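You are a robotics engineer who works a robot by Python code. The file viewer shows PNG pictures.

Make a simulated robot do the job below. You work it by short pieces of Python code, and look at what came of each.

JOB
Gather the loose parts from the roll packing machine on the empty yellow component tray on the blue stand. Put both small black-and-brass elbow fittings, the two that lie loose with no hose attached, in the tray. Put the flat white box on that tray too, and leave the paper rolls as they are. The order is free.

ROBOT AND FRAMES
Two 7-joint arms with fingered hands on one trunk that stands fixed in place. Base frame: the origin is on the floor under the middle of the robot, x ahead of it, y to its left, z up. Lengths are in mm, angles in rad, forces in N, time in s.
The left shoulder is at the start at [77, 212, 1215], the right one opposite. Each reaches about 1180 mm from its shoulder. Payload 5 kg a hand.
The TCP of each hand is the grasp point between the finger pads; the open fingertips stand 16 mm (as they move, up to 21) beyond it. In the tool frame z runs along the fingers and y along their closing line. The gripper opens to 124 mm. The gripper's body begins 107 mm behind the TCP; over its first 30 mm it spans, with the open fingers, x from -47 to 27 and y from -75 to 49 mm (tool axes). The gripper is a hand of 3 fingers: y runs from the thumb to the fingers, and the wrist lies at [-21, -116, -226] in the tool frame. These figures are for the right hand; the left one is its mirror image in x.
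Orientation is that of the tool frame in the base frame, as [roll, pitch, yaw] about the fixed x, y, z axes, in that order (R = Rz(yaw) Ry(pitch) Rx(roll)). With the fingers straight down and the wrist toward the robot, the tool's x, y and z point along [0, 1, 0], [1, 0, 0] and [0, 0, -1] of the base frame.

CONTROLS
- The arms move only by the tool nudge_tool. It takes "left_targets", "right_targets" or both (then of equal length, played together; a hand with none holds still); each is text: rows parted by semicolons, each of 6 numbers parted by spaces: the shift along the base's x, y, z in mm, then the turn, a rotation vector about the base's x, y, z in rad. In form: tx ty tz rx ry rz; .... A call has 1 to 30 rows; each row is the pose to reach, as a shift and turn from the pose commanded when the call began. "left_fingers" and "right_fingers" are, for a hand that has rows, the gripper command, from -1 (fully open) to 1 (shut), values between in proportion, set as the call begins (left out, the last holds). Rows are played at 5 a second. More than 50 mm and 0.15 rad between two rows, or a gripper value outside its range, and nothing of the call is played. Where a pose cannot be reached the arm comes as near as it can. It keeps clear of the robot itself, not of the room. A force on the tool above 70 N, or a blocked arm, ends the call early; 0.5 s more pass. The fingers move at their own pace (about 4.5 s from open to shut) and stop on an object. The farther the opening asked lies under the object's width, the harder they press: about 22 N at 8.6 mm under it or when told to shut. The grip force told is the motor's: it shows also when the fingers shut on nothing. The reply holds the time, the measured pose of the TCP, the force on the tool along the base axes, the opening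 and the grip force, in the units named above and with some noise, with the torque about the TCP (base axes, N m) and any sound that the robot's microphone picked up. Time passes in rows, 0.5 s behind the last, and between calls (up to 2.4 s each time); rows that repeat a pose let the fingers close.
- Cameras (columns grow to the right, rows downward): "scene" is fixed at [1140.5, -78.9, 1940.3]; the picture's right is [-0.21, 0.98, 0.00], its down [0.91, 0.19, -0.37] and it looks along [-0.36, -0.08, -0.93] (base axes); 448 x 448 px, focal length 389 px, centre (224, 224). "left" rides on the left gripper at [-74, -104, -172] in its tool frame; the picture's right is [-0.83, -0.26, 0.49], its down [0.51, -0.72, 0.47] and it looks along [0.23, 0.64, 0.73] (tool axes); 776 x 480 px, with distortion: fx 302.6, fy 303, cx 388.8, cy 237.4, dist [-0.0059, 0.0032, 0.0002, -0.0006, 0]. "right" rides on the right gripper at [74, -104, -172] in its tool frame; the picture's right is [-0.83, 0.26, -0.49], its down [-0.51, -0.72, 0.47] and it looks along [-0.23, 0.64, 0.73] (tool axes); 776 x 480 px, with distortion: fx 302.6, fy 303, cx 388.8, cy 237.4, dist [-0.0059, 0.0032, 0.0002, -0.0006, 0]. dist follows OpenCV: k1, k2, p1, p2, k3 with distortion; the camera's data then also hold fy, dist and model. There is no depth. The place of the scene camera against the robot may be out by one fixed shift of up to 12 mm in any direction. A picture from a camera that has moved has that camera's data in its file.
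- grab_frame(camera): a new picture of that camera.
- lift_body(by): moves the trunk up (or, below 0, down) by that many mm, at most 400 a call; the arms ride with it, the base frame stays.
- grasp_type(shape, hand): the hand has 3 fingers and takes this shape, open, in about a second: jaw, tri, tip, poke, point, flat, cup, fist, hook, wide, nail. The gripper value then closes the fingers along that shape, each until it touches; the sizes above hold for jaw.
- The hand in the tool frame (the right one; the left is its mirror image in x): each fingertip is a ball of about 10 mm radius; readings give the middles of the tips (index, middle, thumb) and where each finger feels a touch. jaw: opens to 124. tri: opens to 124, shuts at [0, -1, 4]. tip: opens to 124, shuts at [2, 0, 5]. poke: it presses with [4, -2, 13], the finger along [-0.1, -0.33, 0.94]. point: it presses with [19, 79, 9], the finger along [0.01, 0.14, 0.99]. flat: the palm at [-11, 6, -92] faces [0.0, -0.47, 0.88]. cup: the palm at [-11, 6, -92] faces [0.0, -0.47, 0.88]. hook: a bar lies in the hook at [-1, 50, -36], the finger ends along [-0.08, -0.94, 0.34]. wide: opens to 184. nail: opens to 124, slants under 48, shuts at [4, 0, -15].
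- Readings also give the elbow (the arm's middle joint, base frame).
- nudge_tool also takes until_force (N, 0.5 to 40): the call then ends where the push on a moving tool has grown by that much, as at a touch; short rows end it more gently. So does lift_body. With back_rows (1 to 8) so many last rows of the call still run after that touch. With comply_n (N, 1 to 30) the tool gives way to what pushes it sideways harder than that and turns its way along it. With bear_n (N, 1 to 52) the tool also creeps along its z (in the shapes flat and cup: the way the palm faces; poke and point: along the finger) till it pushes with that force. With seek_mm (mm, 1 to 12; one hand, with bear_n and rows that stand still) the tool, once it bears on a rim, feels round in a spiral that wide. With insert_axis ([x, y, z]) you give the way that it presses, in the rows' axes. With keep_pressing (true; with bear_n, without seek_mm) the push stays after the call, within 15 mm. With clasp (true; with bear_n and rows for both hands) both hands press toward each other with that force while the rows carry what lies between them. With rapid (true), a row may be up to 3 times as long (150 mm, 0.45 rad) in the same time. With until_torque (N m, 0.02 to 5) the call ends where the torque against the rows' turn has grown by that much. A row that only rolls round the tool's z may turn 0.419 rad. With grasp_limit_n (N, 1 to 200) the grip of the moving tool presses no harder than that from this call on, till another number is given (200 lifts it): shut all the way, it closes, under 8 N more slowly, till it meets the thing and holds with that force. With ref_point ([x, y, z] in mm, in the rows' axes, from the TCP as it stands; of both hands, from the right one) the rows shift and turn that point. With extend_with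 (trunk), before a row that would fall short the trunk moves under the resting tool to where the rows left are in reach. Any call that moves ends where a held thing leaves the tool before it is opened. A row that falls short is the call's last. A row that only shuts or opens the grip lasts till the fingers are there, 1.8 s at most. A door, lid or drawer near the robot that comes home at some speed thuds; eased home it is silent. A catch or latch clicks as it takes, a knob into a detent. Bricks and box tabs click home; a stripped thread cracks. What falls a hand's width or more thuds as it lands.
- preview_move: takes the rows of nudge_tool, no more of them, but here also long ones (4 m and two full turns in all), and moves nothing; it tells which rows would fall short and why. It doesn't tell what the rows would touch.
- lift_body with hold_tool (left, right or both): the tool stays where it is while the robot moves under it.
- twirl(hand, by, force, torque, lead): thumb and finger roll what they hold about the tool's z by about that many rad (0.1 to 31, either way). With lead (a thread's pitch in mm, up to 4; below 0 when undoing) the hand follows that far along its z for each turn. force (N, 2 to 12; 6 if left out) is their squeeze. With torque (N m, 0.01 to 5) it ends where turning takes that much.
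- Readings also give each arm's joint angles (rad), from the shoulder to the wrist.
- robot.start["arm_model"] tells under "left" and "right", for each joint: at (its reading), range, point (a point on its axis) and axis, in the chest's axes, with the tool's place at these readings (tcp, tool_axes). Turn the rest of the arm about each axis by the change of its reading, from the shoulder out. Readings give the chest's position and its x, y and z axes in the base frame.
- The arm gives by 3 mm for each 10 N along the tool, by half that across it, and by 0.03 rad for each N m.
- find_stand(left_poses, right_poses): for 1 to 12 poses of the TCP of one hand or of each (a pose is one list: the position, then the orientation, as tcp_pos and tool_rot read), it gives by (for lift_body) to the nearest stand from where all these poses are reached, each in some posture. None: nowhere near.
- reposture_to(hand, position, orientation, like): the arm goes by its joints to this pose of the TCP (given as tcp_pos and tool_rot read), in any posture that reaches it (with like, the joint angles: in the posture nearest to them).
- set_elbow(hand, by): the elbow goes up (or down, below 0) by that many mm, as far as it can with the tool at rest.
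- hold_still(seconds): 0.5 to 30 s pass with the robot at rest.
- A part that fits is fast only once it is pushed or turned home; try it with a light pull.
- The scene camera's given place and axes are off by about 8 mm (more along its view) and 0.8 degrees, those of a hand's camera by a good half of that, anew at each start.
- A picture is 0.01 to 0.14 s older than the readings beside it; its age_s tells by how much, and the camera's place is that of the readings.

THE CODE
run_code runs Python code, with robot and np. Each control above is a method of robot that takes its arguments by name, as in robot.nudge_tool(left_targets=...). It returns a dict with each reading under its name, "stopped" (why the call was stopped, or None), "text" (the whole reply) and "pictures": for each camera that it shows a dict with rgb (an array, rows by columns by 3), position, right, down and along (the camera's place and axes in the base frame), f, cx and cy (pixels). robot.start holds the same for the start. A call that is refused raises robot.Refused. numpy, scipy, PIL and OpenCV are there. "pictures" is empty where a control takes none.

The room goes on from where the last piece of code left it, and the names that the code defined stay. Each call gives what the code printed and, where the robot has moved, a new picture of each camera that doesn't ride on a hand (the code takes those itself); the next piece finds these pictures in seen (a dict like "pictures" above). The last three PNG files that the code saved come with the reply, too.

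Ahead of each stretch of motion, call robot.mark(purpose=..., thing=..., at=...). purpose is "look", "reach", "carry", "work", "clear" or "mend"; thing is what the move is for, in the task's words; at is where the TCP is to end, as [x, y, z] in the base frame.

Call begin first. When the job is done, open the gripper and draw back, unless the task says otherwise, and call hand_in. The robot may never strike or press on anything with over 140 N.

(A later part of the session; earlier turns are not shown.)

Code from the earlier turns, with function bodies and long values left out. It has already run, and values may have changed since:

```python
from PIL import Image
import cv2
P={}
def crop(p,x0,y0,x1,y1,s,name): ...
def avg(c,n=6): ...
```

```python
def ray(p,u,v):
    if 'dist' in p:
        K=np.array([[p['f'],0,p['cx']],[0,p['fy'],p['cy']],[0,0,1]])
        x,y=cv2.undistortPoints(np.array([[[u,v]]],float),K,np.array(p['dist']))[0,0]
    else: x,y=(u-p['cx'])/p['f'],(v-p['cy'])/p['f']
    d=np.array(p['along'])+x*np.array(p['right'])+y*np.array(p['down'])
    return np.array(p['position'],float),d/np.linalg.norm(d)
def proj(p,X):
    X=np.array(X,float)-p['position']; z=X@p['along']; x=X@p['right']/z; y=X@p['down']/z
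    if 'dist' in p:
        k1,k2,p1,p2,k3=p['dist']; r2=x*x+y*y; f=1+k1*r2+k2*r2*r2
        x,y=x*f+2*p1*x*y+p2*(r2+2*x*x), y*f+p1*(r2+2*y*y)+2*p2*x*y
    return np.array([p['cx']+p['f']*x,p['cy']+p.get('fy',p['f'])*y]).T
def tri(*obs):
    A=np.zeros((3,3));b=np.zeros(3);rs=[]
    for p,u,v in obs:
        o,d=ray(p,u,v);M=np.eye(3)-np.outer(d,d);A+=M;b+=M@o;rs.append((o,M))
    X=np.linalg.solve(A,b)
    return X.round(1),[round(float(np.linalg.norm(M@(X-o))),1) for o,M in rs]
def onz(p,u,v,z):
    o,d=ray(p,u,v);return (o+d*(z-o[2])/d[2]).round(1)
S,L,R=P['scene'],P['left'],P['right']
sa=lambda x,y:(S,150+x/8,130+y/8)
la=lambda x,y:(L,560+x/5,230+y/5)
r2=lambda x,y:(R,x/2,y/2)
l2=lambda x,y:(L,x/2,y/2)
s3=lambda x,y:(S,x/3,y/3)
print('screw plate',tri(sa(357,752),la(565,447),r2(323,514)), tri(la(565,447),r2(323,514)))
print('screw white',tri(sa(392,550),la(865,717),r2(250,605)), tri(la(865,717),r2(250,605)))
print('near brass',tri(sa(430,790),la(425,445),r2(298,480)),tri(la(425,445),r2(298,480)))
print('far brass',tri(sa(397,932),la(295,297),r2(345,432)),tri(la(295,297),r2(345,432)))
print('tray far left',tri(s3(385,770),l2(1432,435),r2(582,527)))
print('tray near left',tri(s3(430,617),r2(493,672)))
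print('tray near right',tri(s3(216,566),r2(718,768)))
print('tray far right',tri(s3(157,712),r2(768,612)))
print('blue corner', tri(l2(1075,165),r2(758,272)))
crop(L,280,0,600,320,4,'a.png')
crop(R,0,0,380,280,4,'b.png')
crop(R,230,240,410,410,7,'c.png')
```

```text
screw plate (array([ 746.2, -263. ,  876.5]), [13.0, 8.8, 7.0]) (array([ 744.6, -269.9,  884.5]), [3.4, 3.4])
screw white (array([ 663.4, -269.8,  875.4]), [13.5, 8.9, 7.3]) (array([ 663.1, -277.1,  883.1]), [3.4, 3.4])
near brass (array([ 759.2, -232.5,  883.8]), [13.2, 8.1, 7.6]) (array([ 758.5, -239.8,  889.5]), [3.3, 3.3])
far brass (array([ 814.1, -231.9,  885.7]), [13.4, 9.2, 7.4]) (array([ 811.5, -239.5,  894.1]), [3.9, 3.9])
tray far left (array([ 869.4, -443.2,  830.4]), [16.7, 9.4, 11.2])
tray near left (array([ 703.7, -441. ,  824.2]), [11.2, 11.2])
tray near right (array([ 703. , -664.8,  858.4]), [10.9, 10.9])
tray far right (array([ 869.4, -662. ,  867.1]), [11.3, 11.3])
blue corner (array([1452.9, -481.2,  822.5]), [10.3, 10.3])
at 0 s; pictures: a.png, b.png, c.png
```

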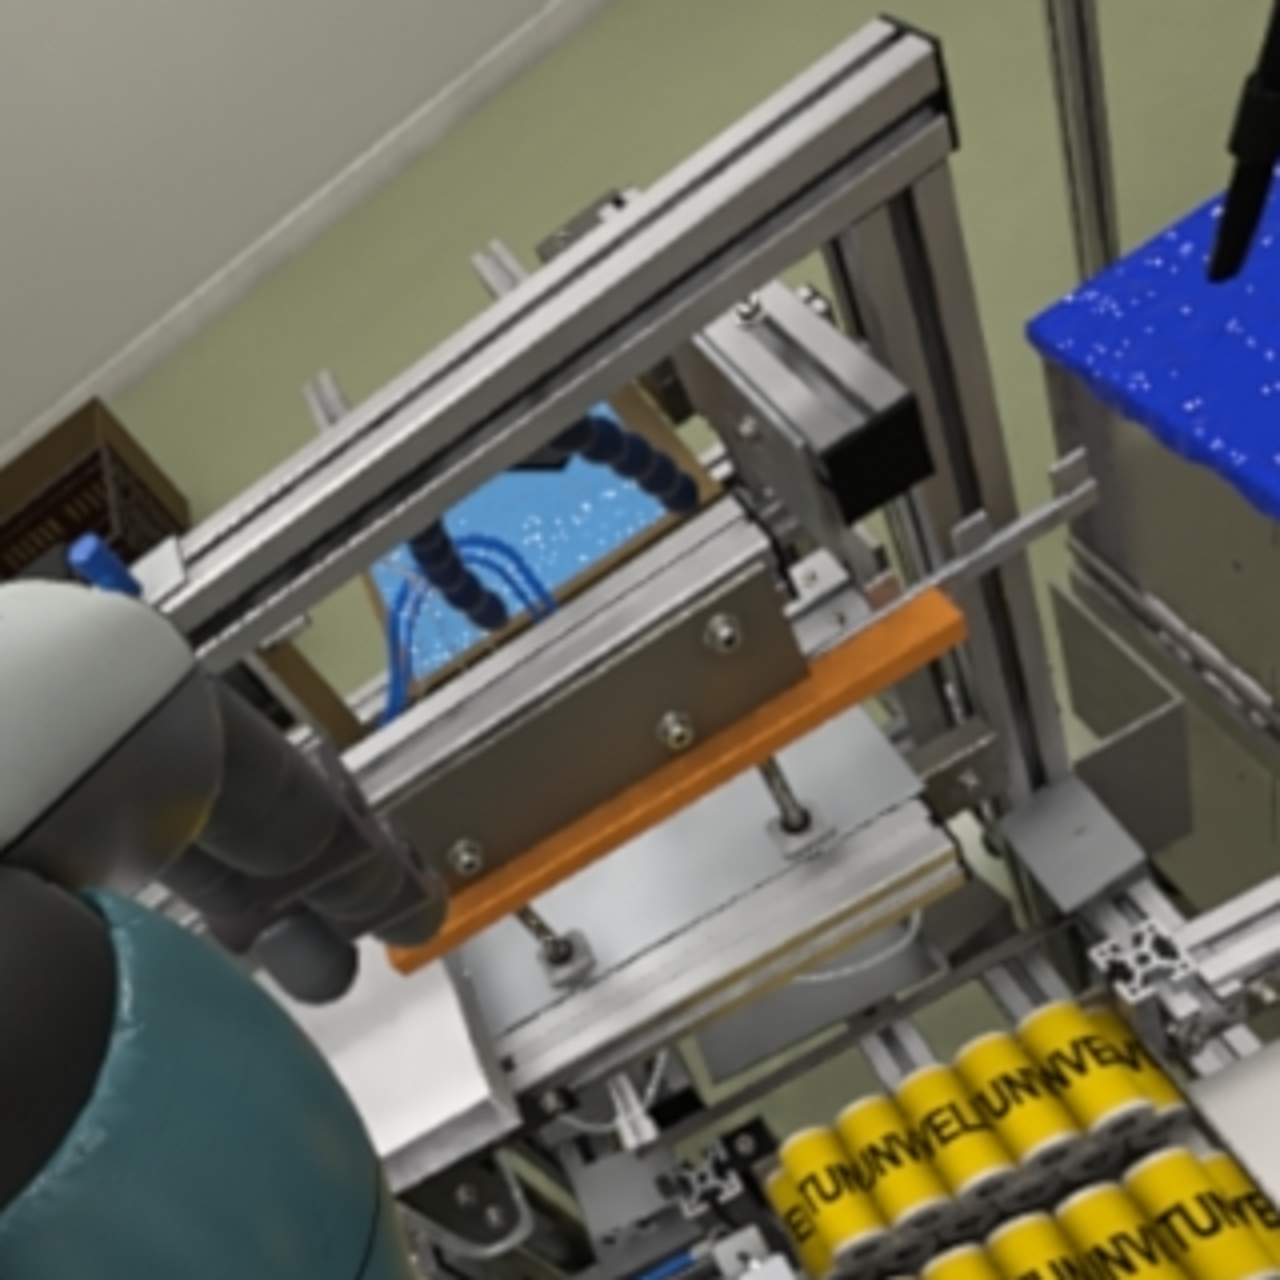

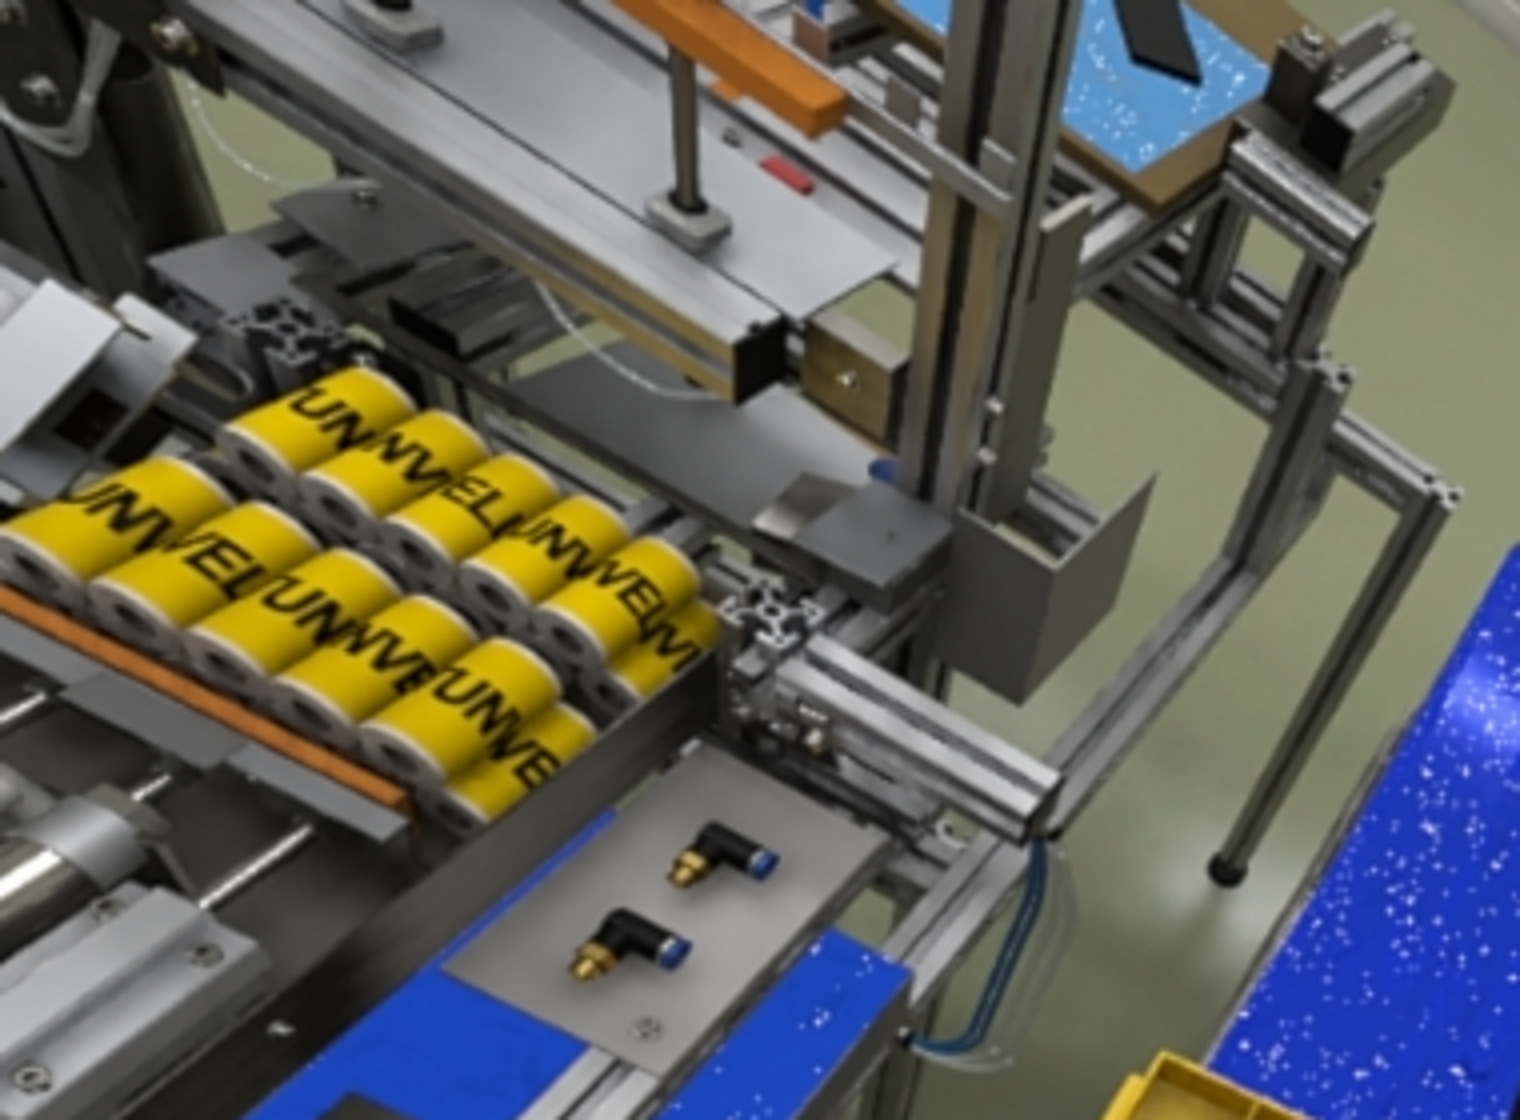

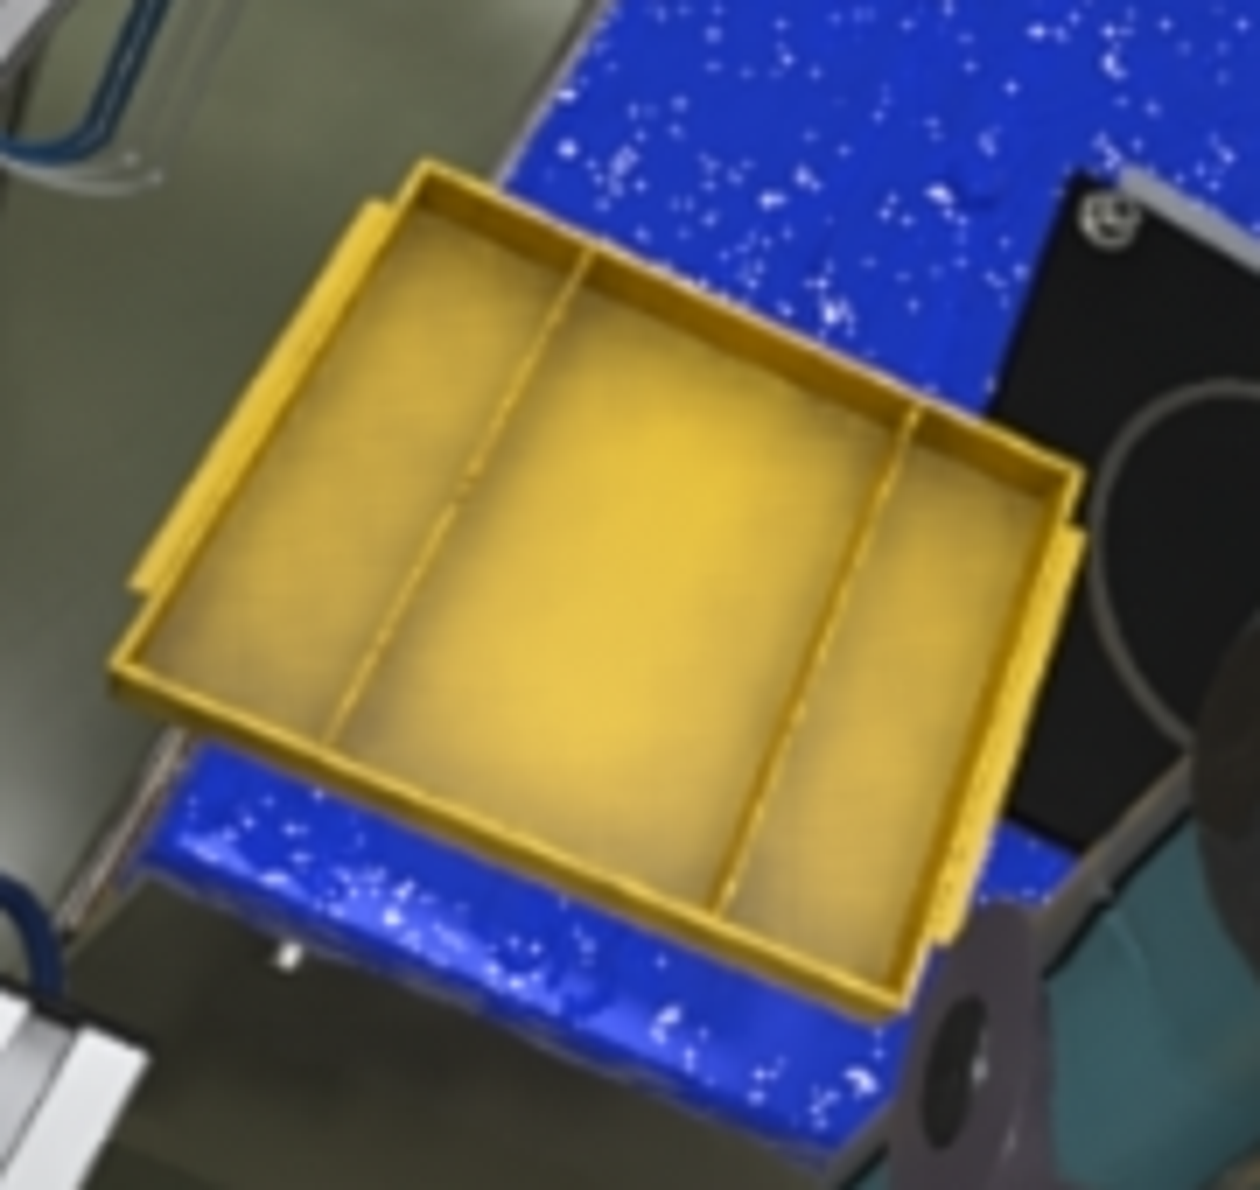

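```python
from PIL import ImageDraw
def gcrop(p,x0,y0,x1,y1,s,name,pts=None,step=10):
    im=Image.fromarray(p['rgb']).crop((x0,y0,x1,y1)).resize((int((x1-x0)*s),int((y1-y0)*s)),Image.BICUBIC)
    d=ImageDraw.Draw(im)
    if step:
      for x in range((x0//step+1)*step,x1,step):
        d.line([((x-x0)*s,0),((x-x0)*s,12)],fill=(255,0,0)); d.text(((x-x0)*s+2,12),str(x),fill=(255,0,0))
      for y in range((y0//step+1)*step,y1,step):
        d.line([(0,(y-y0)*s),(12,(y-y0)*s)],fill=(255,0,0)); d.text((14,(y-y0)*s-4),str(y),fill=(255,0,0))
    for X in (pts if pts is not None else []):
        u,v=proj(p,X); u=(u-x0)*s; v=(v-y0)*s
        d.ellipse([u-3,v-3,u+3,v+3],outline=(255,0,255),fill=(255,0,0))
    im.save(name)
from scipy.spatial.transform import Rotation as Rot
st=robot.start
def tips(st,h):
    Rm=Rot.from_euler('xyz',st[h+'_tool_rot']).as_matrix()
    return [np.array(st[h+'_tcp_pos'])+Rm@np.array(t) for t in st[h+'_fingertips']]
gcrop(S,0,30,160,300,5,'a.png',tips(st,'right'))
gcrop(S,270,150,448,400,5.5,'b.png',tips(st,'left'))
gcrop(S,140,240,320,410,7,'c.png')
```

```text
at 0 s; pictures: a.png, b.png, c.png
```

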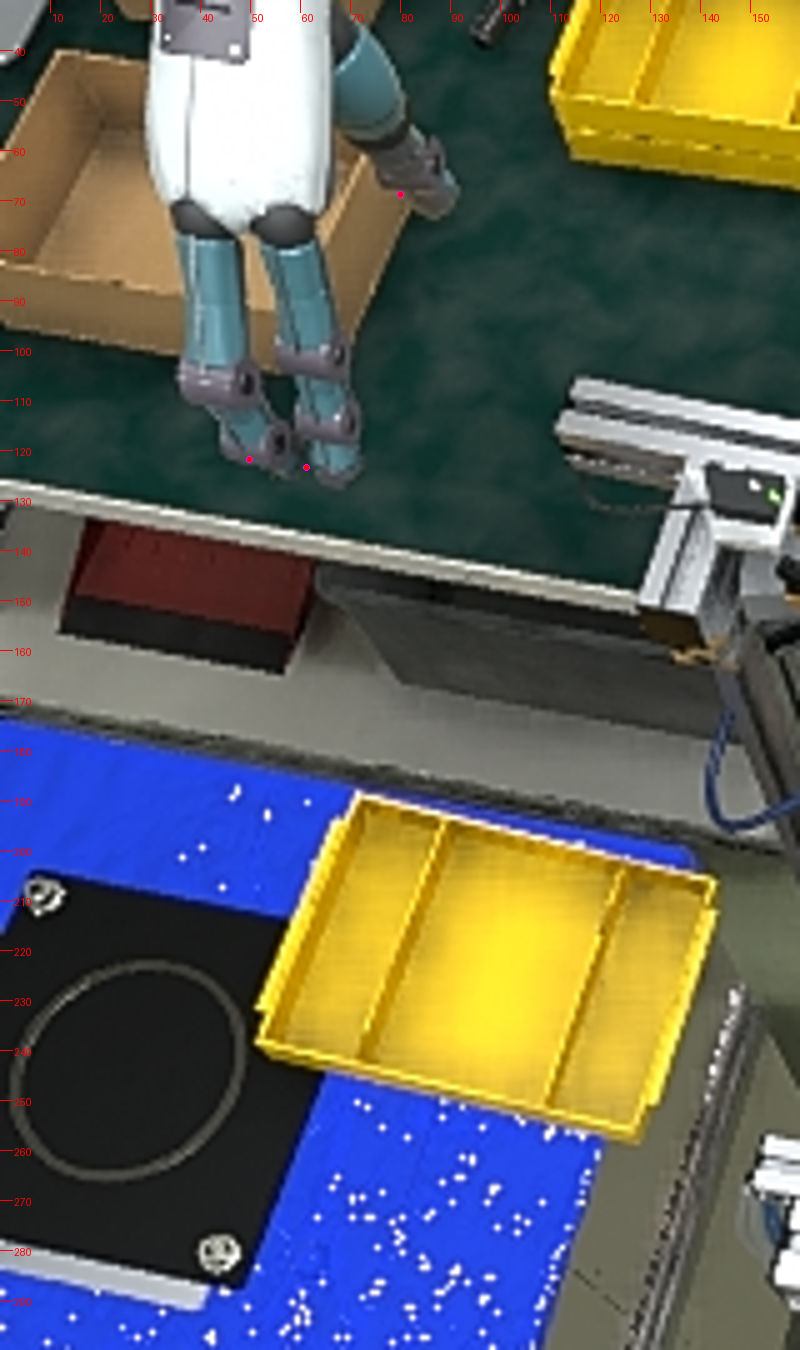

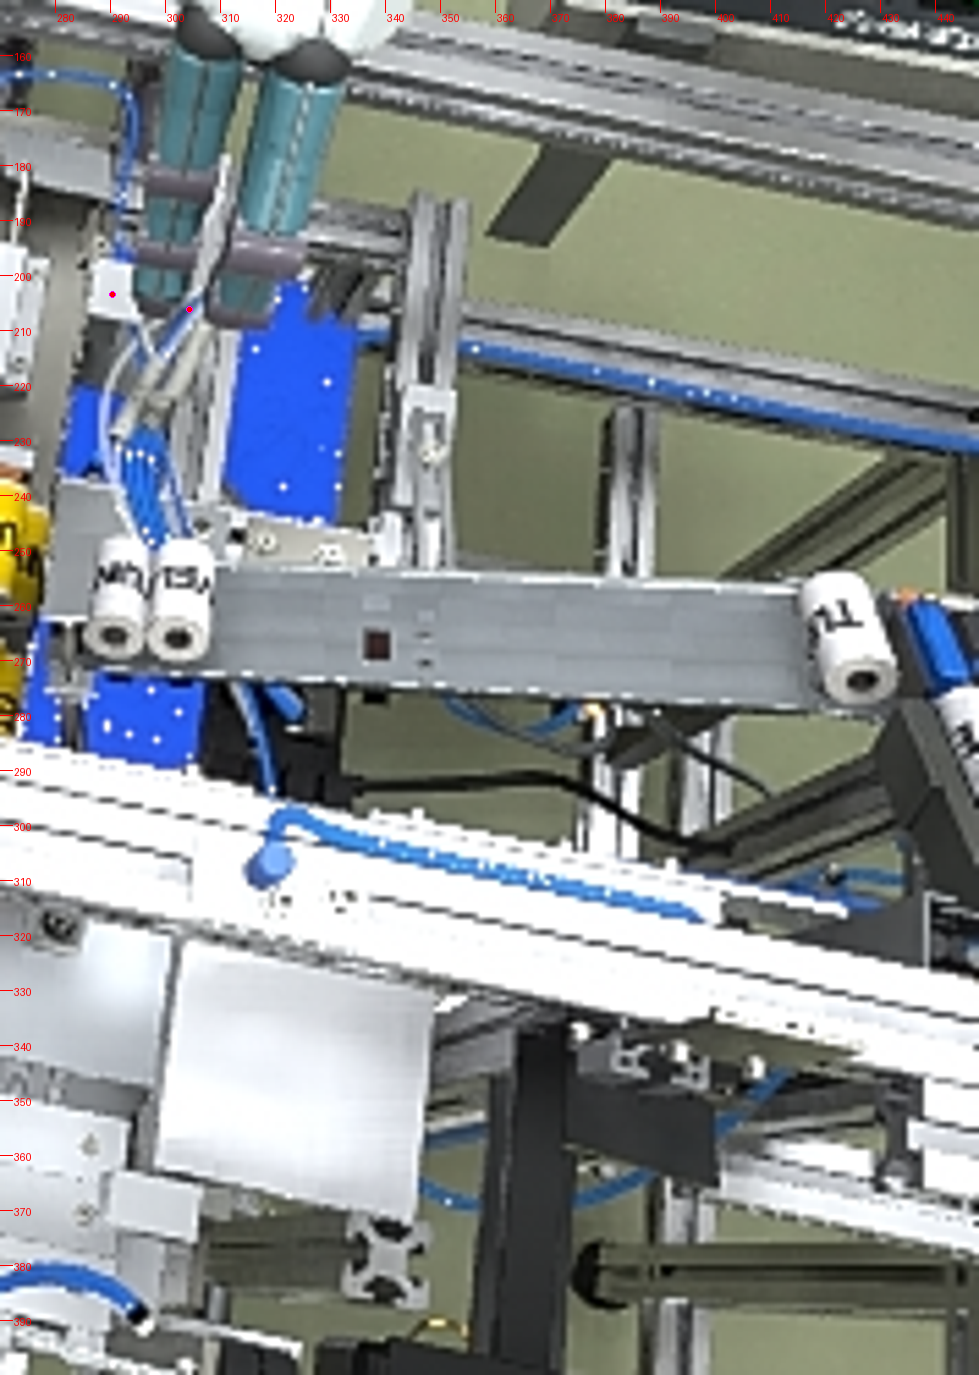

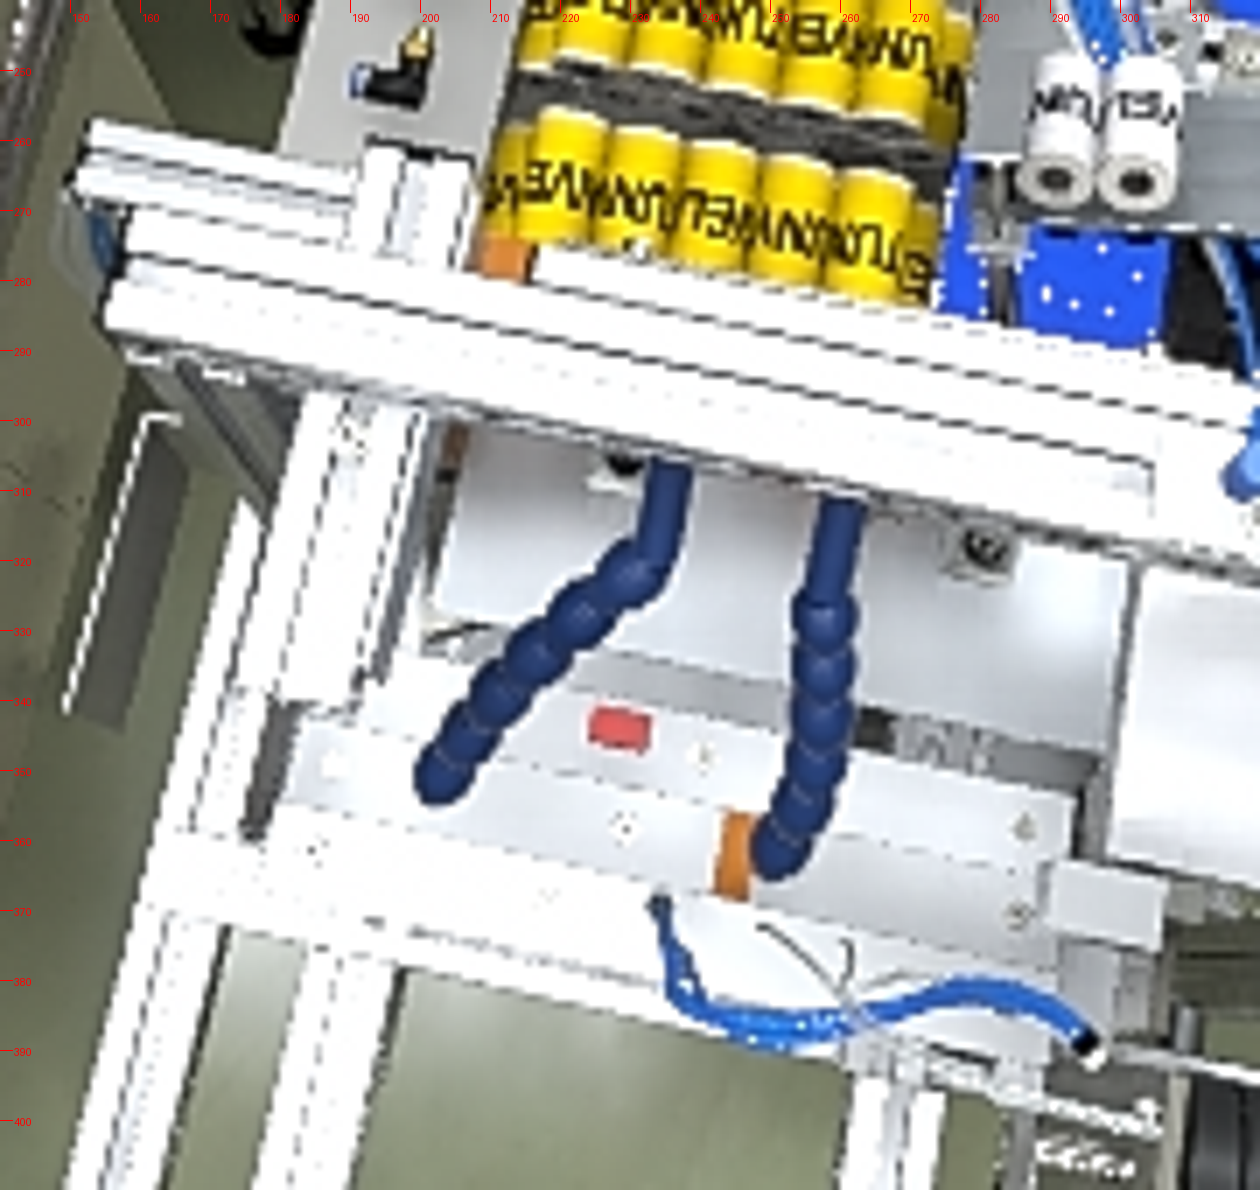

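```python
from scipy.optimize import least_squares
def adj(p,c):
    # c: shift(3) and rotvec(3) in camera axes
    M=np.array([p['right'],p['down'],p['along']]).T
    M2=M@Rot.from_rotvec(c[3:6]).as_matrix()
    q=dict(p);q['position']=np.array(p['position'])+M@c[:3];q['right'],q['down'],q['along']=M2.T;return q
S['cam']='scene';L['cam']='left';R['cam']='right'
sA=lambda x,y:(S,x/5,30+y/5)
sB=lambda x,y:(S,270+x/5.5,150+y/5.5)
sC=lambda x,y:(S,140+x/7,240+y/7)
lA=lambda x,y:(L,280+x/4,y/4)
lb=lambda x,y:(L,340+x/4.5,180+y/4.5)
rB=lambda x,y:(R,x/4,y/4)
rC=lambda x,y:(R,230+x/7,240+y/7)
rw=lambda x,y:(R,50+x/11,270+y/11)
rc=lambda x,y:(R,x/5,240+y/5)
tr,tl=tips(st,'right'),tips(st,'left')
known=[(tr[0],(S,66.5,123.3)),(tr[1],(S,55,121.3)),(tr[2],(S,86.5,69.3)),(tl[0],(S,298.5,202.7)),(tl[1],(S,312.5,205))]
LM={'screw':[sa(357,752),la(565,449),rB(647,1028)],
'wscrew':[sa(392,550),la(865,717),rw(822,358)],
'w1':[sa(516,515),la(775,880),rw(317,377)],
'w2':[sa(366,582),la(832,653),rw(968,290)],
'w3':[sa(303,470),rw(982,685)],
'w4':[sa(452,403),rw(303,808)],
'pl1':[sa(545,757),la(390,583),rB(441,968)],
'pl2':[sa(333,716),la(660,472),rB(657,1078)],
'pl3':[la(296,100),rB(889,836)],
'nbrass':[sa(430,790),la(425,443),rB(596,958)],
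'fbrass':[sa(397,932),la(295,297),rB(692,863)],
'dscrew':[sa(483,605),la(680,770),rw(612,280)],
'trFL':[sA(637,1142),l2(1431,434),rC(425,160)],
'trNL':[sA(717,877),rC(108,662)],
'trNR':[sA(358,791),rC(905,1008)],
'trFR':[sA(256,1042),rC(1083,469)],
'bscrew':[sA(219,1253),rC(1108,217)],
'red':[sC(620,728),rB(787,174)],
'foot1':[sC(625,462),lA(795,822),rB(688,205)],
'foot2':[sC(983,547),lA(558,950),rB(393,3)],
'cyl1':[sa(701,495),la(518,978),rB(32,1080)],
'cyl2':[sa(671,648),la(357,760),rB(205,955)],
'wash':[sa(585,376),la(935,1140),rc(98,440)],
'prof':[lA(1142,958),rB(770,612)],
'blue':[l2(1075,165),r2(758,272)],
'orange':[lA(966,615),rB(845,98)],
}
def BA(LM,known,verbose=True):
    names=list(LM); X0=np.array([tri(*LM[n])[0] for n in names])
    cams=['scene','left','right']
    sig={'scene':[9,9,12,.014,.014,.014],'left':[3,3,4,.006,.006,.006],'right':[3,3,4,.006,.006,.006]}
    def res(x):
        C={c:x[6*i:6*i+6] for i,c in enumerate(cams)};X=x[18:].reshape(-1,3);r=[];cache={}
        def A(p):
            if id(p) not in cache: cache[id(p)]=adj(p,C[p['cam']])
            return cache[id(p)]
        for n,Xi in zip(names,X):
            for p,u,v in LM[n]: r+=list((proj(A(p),Xi)-[u,v])/0.5)
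        for Xi,(p,u,v) in known: r+=list((proj(A(p),Xi)-[u,v])/1.0)
        for c in cams: r+=list(C[c]/sig[c])
        return np.array(r)
    s=least_squares(res,np.r_[np.zeros(18),X0.ravel()],loss='soft_l1',x_scale='jac')
    C={c:s.x[6*i:6*i+6] for i,c in enumerate(cams)};X=dict(zip(names,s.x[18:].reshape(-1,3)))
    if verbose:
        for c in C: print(c,C[c].round(4))
        for n in names: print(n,X[n].round(1),[(proj(adj(p,C[p['cam']]),X[n])-[u,v]).round(1).tolist() for p,u,v in LM[n]])
    return C,X
C,X=BA(LM,known)
cal=lambda p:adj(p,C[p['cam']])
T=lambda *o:tri(*[(cal(p),u,v) for p,u,v in o])
Z=lambda o,z:onz(cal(o[0]),o[1],o[2],z)
for z in [940,960,980,1000,1020]:
    print(z,[Z(o,z).tolist() for o in [sB(185,940),sB(158,1165),sB(415,1222),sB(434,995)]],'|',[Z(o,z).tolist() for o in [lA(443,965),lA(490,1100),lA(380,1157),lA(520,1125)]])
```

```text
scene [-5.3671e+00  4.5748e+00  7.5925e+00  5.0000e-03 -1.0800e-02  4.8000e-03]
left [-7.1830e-01  1.9300e-01 -3.8477e+00  2.3000e-03 -1.5000e-02 -3.1000e-03]
right [-3.2452e+00 -1.9800e-01  4.5490e+00 -3.3000e-03 -6.0000e-03 -2.1000e-03]
screw [ 747.7 -266.5  875.3] [[0.2, 0.1], [0.1, -0.0], [0.0, -0.0]]
wscrew [ 665.  -273.8  875.6] [[-0.2, -0.1], [-0.1, 0.2], [0.1, -0.1]]
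w1 [ 640.3 -231.2  872.9] [[-0.0, -0.1], [-0.0, -0.1], [-0.0, 0.1]]
w2 [ 680.2 -280.4  872.9] [[-0.1, 0.3], [0.1, -0.0], [-0.1, -0.0]]
w3 [ 638.  -315.2  872.2] [[-0.1, 0.1], [-0.1, -0.0]]
w4 [ 598.5 -265.6  872.3] [[-0.1, 0.0], [-0.0, -0.0]]
pl1 [ 731.2 -201.1  883.9] [[-0.4, -2.6], [-0.3, 0.6], [0.4, -0.1]]
pl2 [ 733.2 -281.4  871.7] [[-0.5, -0.3], [-0.2, 0.5], [0.2, -0.2]]
pl3 [ 880.8 -283.6  872.5] [[-0.1, -0.9], [-0.4, 0.5]]
nbrass [ 761.8 -235.9  883. ] [[0.0, 0.7], [0.3, 0.3], [0.1, -0.4]]
fbrass [ 816.  -235.5  885. ] [[-0.0, 0.2], [0.1, -0.1], [-0.1, -0.0]]
dscrew [ 668.7 -238.1  846.7] [[0.2, 0.2], [0.1, -0.2], [-0.1, 0.1]]
trFL [ 874.4 -447.4  826.8] [[-0.4, -0.7], [-0.3, 0.0], [0.1, 0.1]]
trNL [ 704.3 -444.7  836. ] [[-0.1, 0.0], [-0.1, -0.0]]
trNR [ 702.9 -669.6  862.7] [[0.2, 0.0], [0.1, 0.0]]
trFR [ 871.1 -672.2  861.2] [[0.1, 0.0], [0.1, 0.0]]
bscrew [ 989.1 -667.4  821. ] [[0.1, 0.0], [0.1, 0.0]]
red [1069.7  -99.9 1023.8] [[-0.1, 0.0], [-0.1, -0.0]]
foot1 [ 990.1 -113.8 1046.7] [[0.2, -0.1], [-0.0, 0.1], [0.2, -0.0]]
foot2 [ 994.4    3.  1047. ] [[0.0, 0.3], [0.8, 0.2], [-0.0, -0.3]]
cyl1 [ 638.7 -160.4  911.2] [[0.2, 0.4], [0.2, 0.0], [-0.0, -0.1]]
cyl2 [ 692.5 -160.5  910.1] [[0.3, -2.0], [-0.2, -0.0], [0.2, 0.1]]
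wash [ 589.6 -214.2  897. ] [[0.2, -0.1], [0.0, -0.2], [-0.1, 0.1]]
prof [ 906.  -207.3  950.2] [[0.1, 0.3], [0.2, -0.2]]
blue [1482.  -479.1  801.6] [[-0.1, -0.3], [-0.3, 0.2]]
orange [ 955.9 -194.7 1154.2] [[-0.2, -7.8], [-0.6, 0.5]]
940 [[970.6, 70.9, 940.0], [1068.7, 71.9, 940.0], [1069.1, 183.5, 940.0], [972.0, 183.1, 940.0]] | [[1116.8, 94.9, 940.0], [1014.8, 94.9, 940.0], [1017.9, 168.3, 940.0], [991.3, 83.5, 940.0]]
960 [[974.1, 67.8, 960.0], [1070.2, 68.8, 960.0], [1070.6, 178.1, 960.0], [975.5, 177.7, 960.0]] | [[1099.5, 88.2, 960.0], [1001.3, 88.2, 960.0], [1004.3, 158.9, 960.0], [978.7, 77.2, 960.0]]
980 [[977.6, 64.7, 980.0], [1071.7, 65.6, 980.0], [1072.1, 172.7, 980.0], [978.9, 172.3, 980.0]] | [[1082.2, 81.6, 980.0], [987.7, 81.5, 980.0], [990.6, 149.5, 980.0], [966.0, 71.0, 980.0]]
1000 [[981.1, 61.6, 1000.0], [1073.2, 62.5, 1000.0], [1073.6, 167.3, 1000.0], [982.4, 167.0, 1000.0]] | [[1064.8, 74.9, 1000.0], [974.2, 74.9, 1000.0], [977.0, 140.1, 1000.0], [953.4, 64.8, 1000.0]]
1020 [[984.5, 58.4, 1020.0], [1074.7, 59.4, 1020.0], [1075.1, 161.9, 1020.0], [985.8, 161.6, 1020.0]] | [[1047.5, 68.3, 1020.0], [960.7, 68.2, 1020.0], [963.3, 130.7, 1020.0], [940.7, 58.5, 1020.0]]
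at 0 s; pictures: none, as the robot has not moved
```

```python
gcrop(S,45,180,150,265,12,'a.png')
gcrop(L,700,160,776,280,9,'b.png')
gcrop(L,130,120,430,480,3.6,'c.png',step=20)
```

```text
at 0 s; pictures: a.png, b.png, c.png
```

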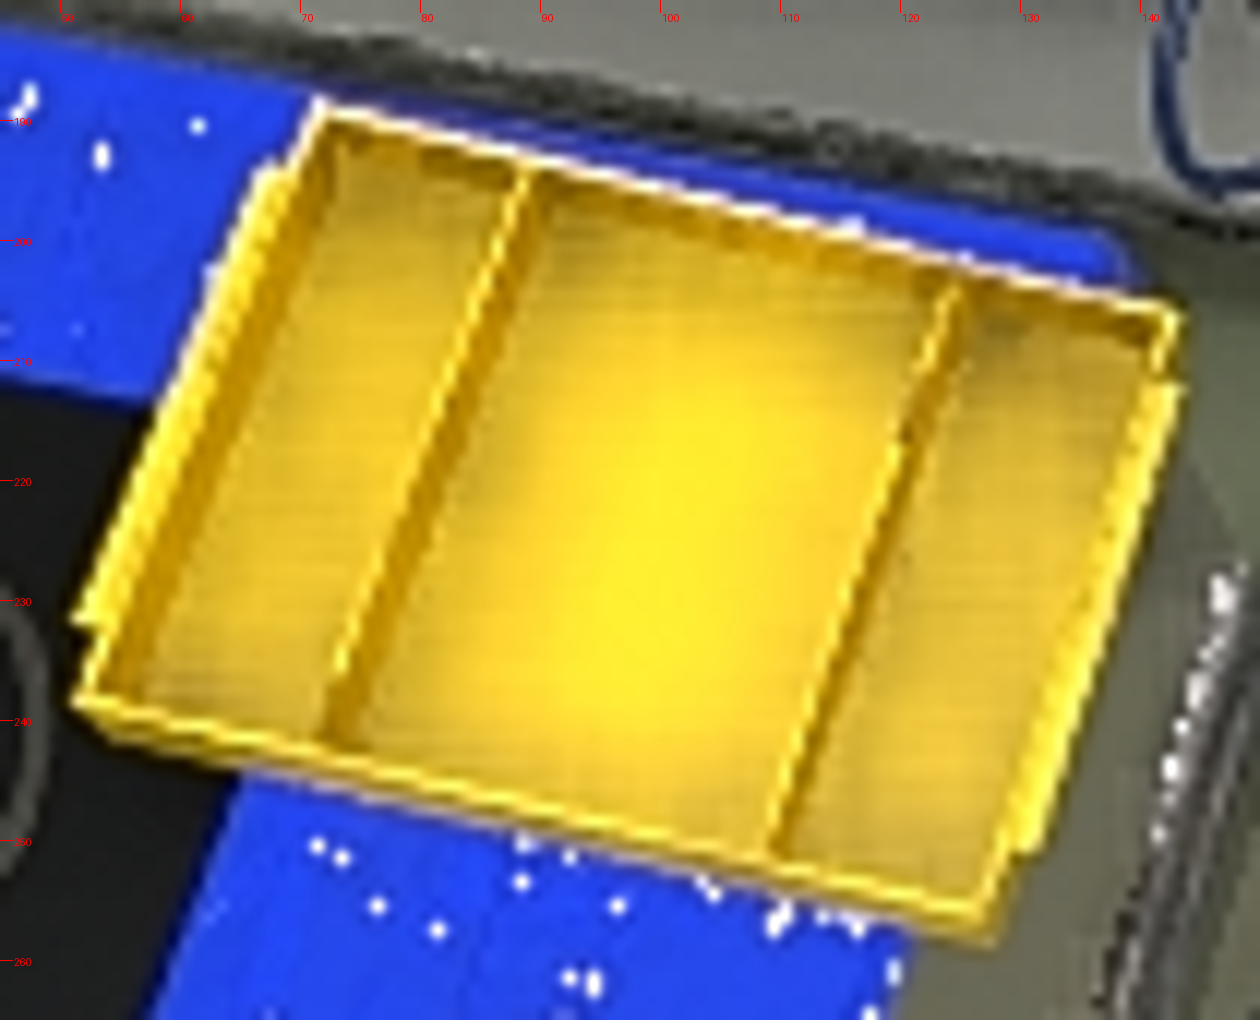

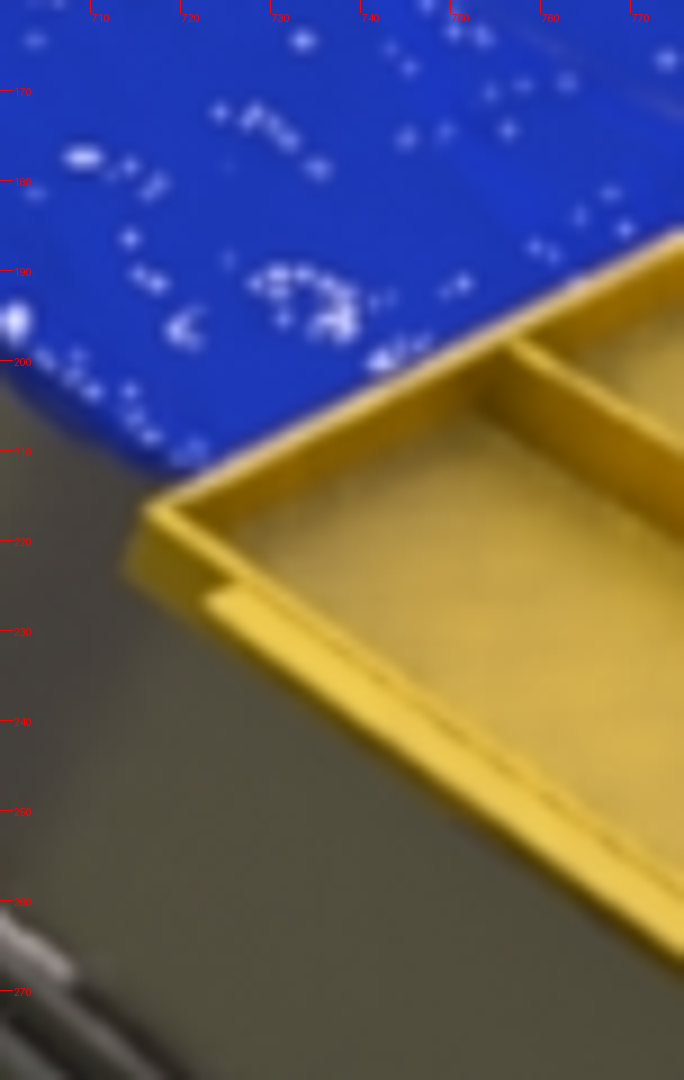

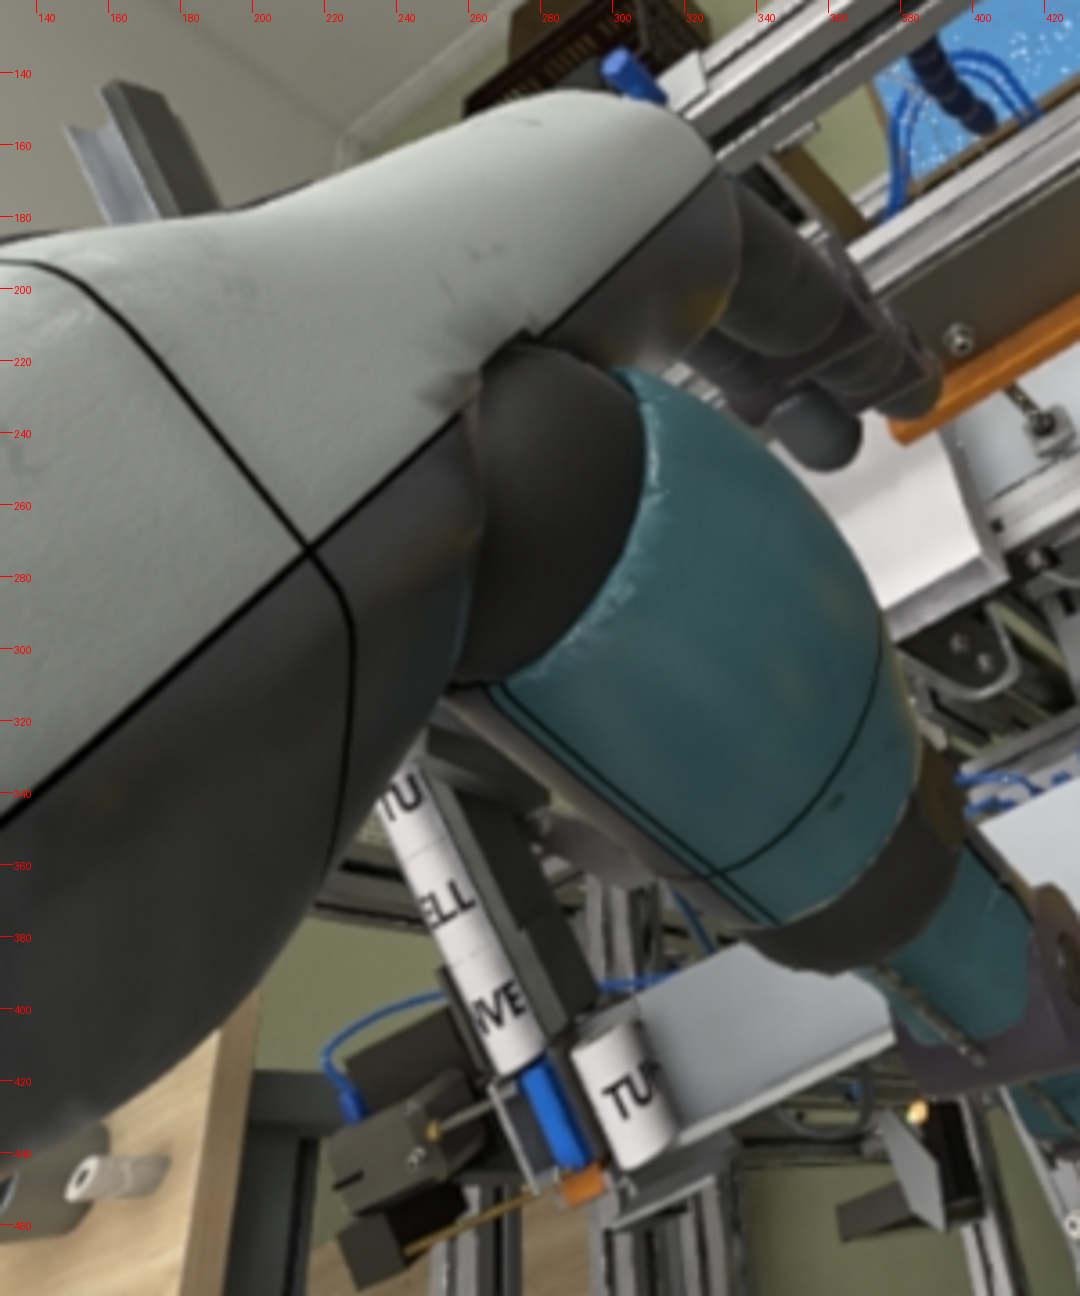

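```python
sT=lambda x,y:(S,45+x/12,180+y/12)
lT=lambda x,y:(L,700+x/9,160+y/9)
lC=lambda x,y:(L,130+x/3.6,120+y/3.6)
LM['trFL']=[sT(980,915),lT(153,509),rC(427,167)]
LM['trNL']=[sT(1173,314),rC(118,661)]
LM['trNR']=[sT(322,108),rC(900,1000)]
LM['trFR']=[sT(82,702),rC(1076,472)]
LM['dFL']=[sT(767,862),lT(505,337),rC(590,244)]
LM['dNL']=[sT(958,264),rC(325,750)]
LM['dFR']=[sT(313,750),rC(917,400)]
LM['dNR']=[sT(530,158),rC(717,922)]
for k in ['orange','pl1','cyl2']: LM.pop(k)
C,X=BA(LM,known)
print('blue knob',T(lC(620,62),sB(274,858)))
print('beam near top corner',T(lA(932,42),sC(135,207)))
print('beam far top corner',T(lA(882,18),sC(107,325)))
print('beam bottom', Z(lA(948,150),1240),Z(lA(948,150),1260),Z(lA(948,150),1280))
print('orange -y end',T(lA(966,615),rB(812,110)),T(lA(966,635),rB(810,138)))
print('orange +y end',Z(lA(403,973),1130),Z(lA(403,973),1150))
print('roll far',T(lC(605,1035),sB(862,678)))
print('roll a',T(lb(470,695),sB(177,638)))
print('arm end',T(lA(830,460),sC(472,157)),T(lA(915,398),sC(370,137)))
print('rail end',T(rB(1058,775),l2(1285,396)),T(rB(1025,832),l2(1308,420)))
print('yellow top',T(rB(525,645),lb(1045,483)))
print('valve led',T(rc(760,987),sA(774,495)))
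print('front rail',T(rc(1253,755),sA(640,607)))
print('duct',T(rc(560,850),sa(232,130)))
```

```text
scene [-5.9460e+00  3.0125e+00  6.8923e+00  2.9000e-03 -1.0100e-02  5.3000e-03]
left [-0.7681  0.9935 -2.2977  0.0034 -0.013  -0.0023]
right [-1.3542e+00 -5.9950e-01  4.9159e+00 -4.6000e-03 -8.6000e-03 -2.3000e-03]
screw [ 747.7 -266.5  874.2] [[0.2, -0.0], [0.0, -0.1], [0.0, 0.1]]
wscrew [ 664.9 -273.8  874.3] [[-0.2, -0.3], [-0.1, 0.1], [0.1, -0.1]]
w1 [ 640.2 -231.   871.7] [[-0.0, -0.2], [-0.1, -0.0], [0.0, 0.0]]
w2 [ 680.2 -280.4  871.6] [[-0.1, 0.2], [0.0, -0.1], [-0.2, 0.0]]
w3 [ 638.  -315.2  870.3] [[-0.1, 0.1], [-0.0, -0.0]]
w4 [ 598.3 -265.3  870.3] [[0.0, -0.0], [0.0, 0.0]]
pl2 [ 733.2 -281.5  870.6] [[-0.5, -0.5], [-0.2, 0.4], [0.2, -0.1]]
pl3 [ 880.5 -283.9  872.2] [[-0.1, -1.1], [-0.5, 0.5]]
nbrass [ 761.7 -235.9  882.2] [[0.0, 0.5], [0.3, 0.3], [0.0, -0.3]]
fbrass [ 816.  -235.6  884.1] [[-0.0, 0.1], [-0.0, -0.2], [-0.2, 0.1]]
dscrew [ 668.6 -238.   845.5] [[0.2, 0.1], [0.0, -0.1], [-0.0, 0.1]]
trFL [ 872.2 -449.   827.9] [[-0.0, 0.2], [0.2, 0.1], [-0.0, -0.2]]
trNL [ 706.3 -447.1  831.4] [[-0.1, 0.0], [-0.1, -0.0]]
trNR [ 704.8 -669.3  859.5] [[0.1, 0.0], [0.1, 0.0]]
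trFR [ 870.7 -672.1  857.4] [[0.1, 0.0], [0.1, 0.0]]
bscrew [ 989.6 -668.1  819.4] [[0.1, 0.0], [0.1, 0.0]]
red [1070.3  -99.9 1023.2] [[-0.1, 0.0], [-0.1, -0.0]]
foot1 [ 990.2 -114.  1046.2] [[0.2, -0.3], [-0.3, -0.1], [0.1, 0.2]]
foot2 [ 994.8    3.1 1046.7] [[-0.0, 0.2], [0.3, 0.1], [-0.1, -0.1]]
cyl1 [ 638.7 -160.   910.5] [[0.2, 0.3], [0.2, 0.2], [0.1, -0.2]]
wash [ 589.5 -213.8  895.6] [[0.2, -0.2], [-0.0, -0.0], [0.0, 0.0]]
prof [ 905.8 -207.6  949.9] [[0.0, 0.1], [0.1, -0.1]]
blue [1477.4 -479.   803.3] [[-0.1, -0.2], [-0.2, 0.2]]
dFL [ 869.9 -503.3  837.7] [[-0.4, -0.6], [-0.2, 0.0], [0.0, 0.1]]
dNL [ 706.2 -503.7  838. ] [[-0.1, 0.0], [-0.1, -0.0]]
dFR [ 869.5 -615.5  851. ] [[-0.0, -0.0], [-0.0, -0.0]]
dNR [ 704.9 -615.4  852.5] [[0.1, 0.0], [0.0, 0.0]]
blue knob (array([1008.7,   33.1, 1318. ]), [0.5, 0.5])
beam near top corner (array([ 996.5, -235.4, 1293.5]), [1.1, 1.1])
beam far top corner (array([1025.4, -235.4, 1292.7]), [2.0, 2.0])
beam bottom [1036.9 -252.9 1240. ] [1004.3 -238.5 1260. ] [ 971.6 -224.2 1280. ]
orange -y end (array([ 948.3, -189.9, 1148.9]), [0.7, 0.7]) (array([ 949.8, -188.7, 1138.1]), [0.4, 0.4])
orange +y end [ 958.6   47.7 1130. ] [ 940.8   40.1 1150. ]
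roll far (array([ 819. ,  326.5, 1031. ]), [0.2, 0.2])
roll a (array([842.4,  45.3, 974.8]), [0.9, 0.9])
arm end (array([ 951.5, -164.9, 1232.2]), [0.9, 0.9]) (array([ 951.9, -192.5, 1233.5]), [0.7, 0.7])
rail end (array([ 911.7, -340.8,  943.8]), [0.7, 0.7]) (array([ 888. , -343.1,  929.3]), [2.2, 2.2])
yellow top (array([ 825.9, -167.1,  961.2]), [0.5, 0.5])
valve led (array([ 539.7, -421.1, 1011.8]), [0.0, 0.0])
front rail (array([ 610.3, -486.5,  984. ]), [0.7, 0.7])
duct (array([ 545.1, -361.1,  946.7]), [4.5, 4.5])
at 0 s; pictures: none, as the robot has not moved
```

```python
gcrop(L,545,185,700,350,8,'a.png')
gcrop(R,100,135,275,280,8,'b.png')
gcrop(S,175,215,220,270,22,'c.png')
```

```text
at 0 s; pictures: a.png, b.png, c.png
```

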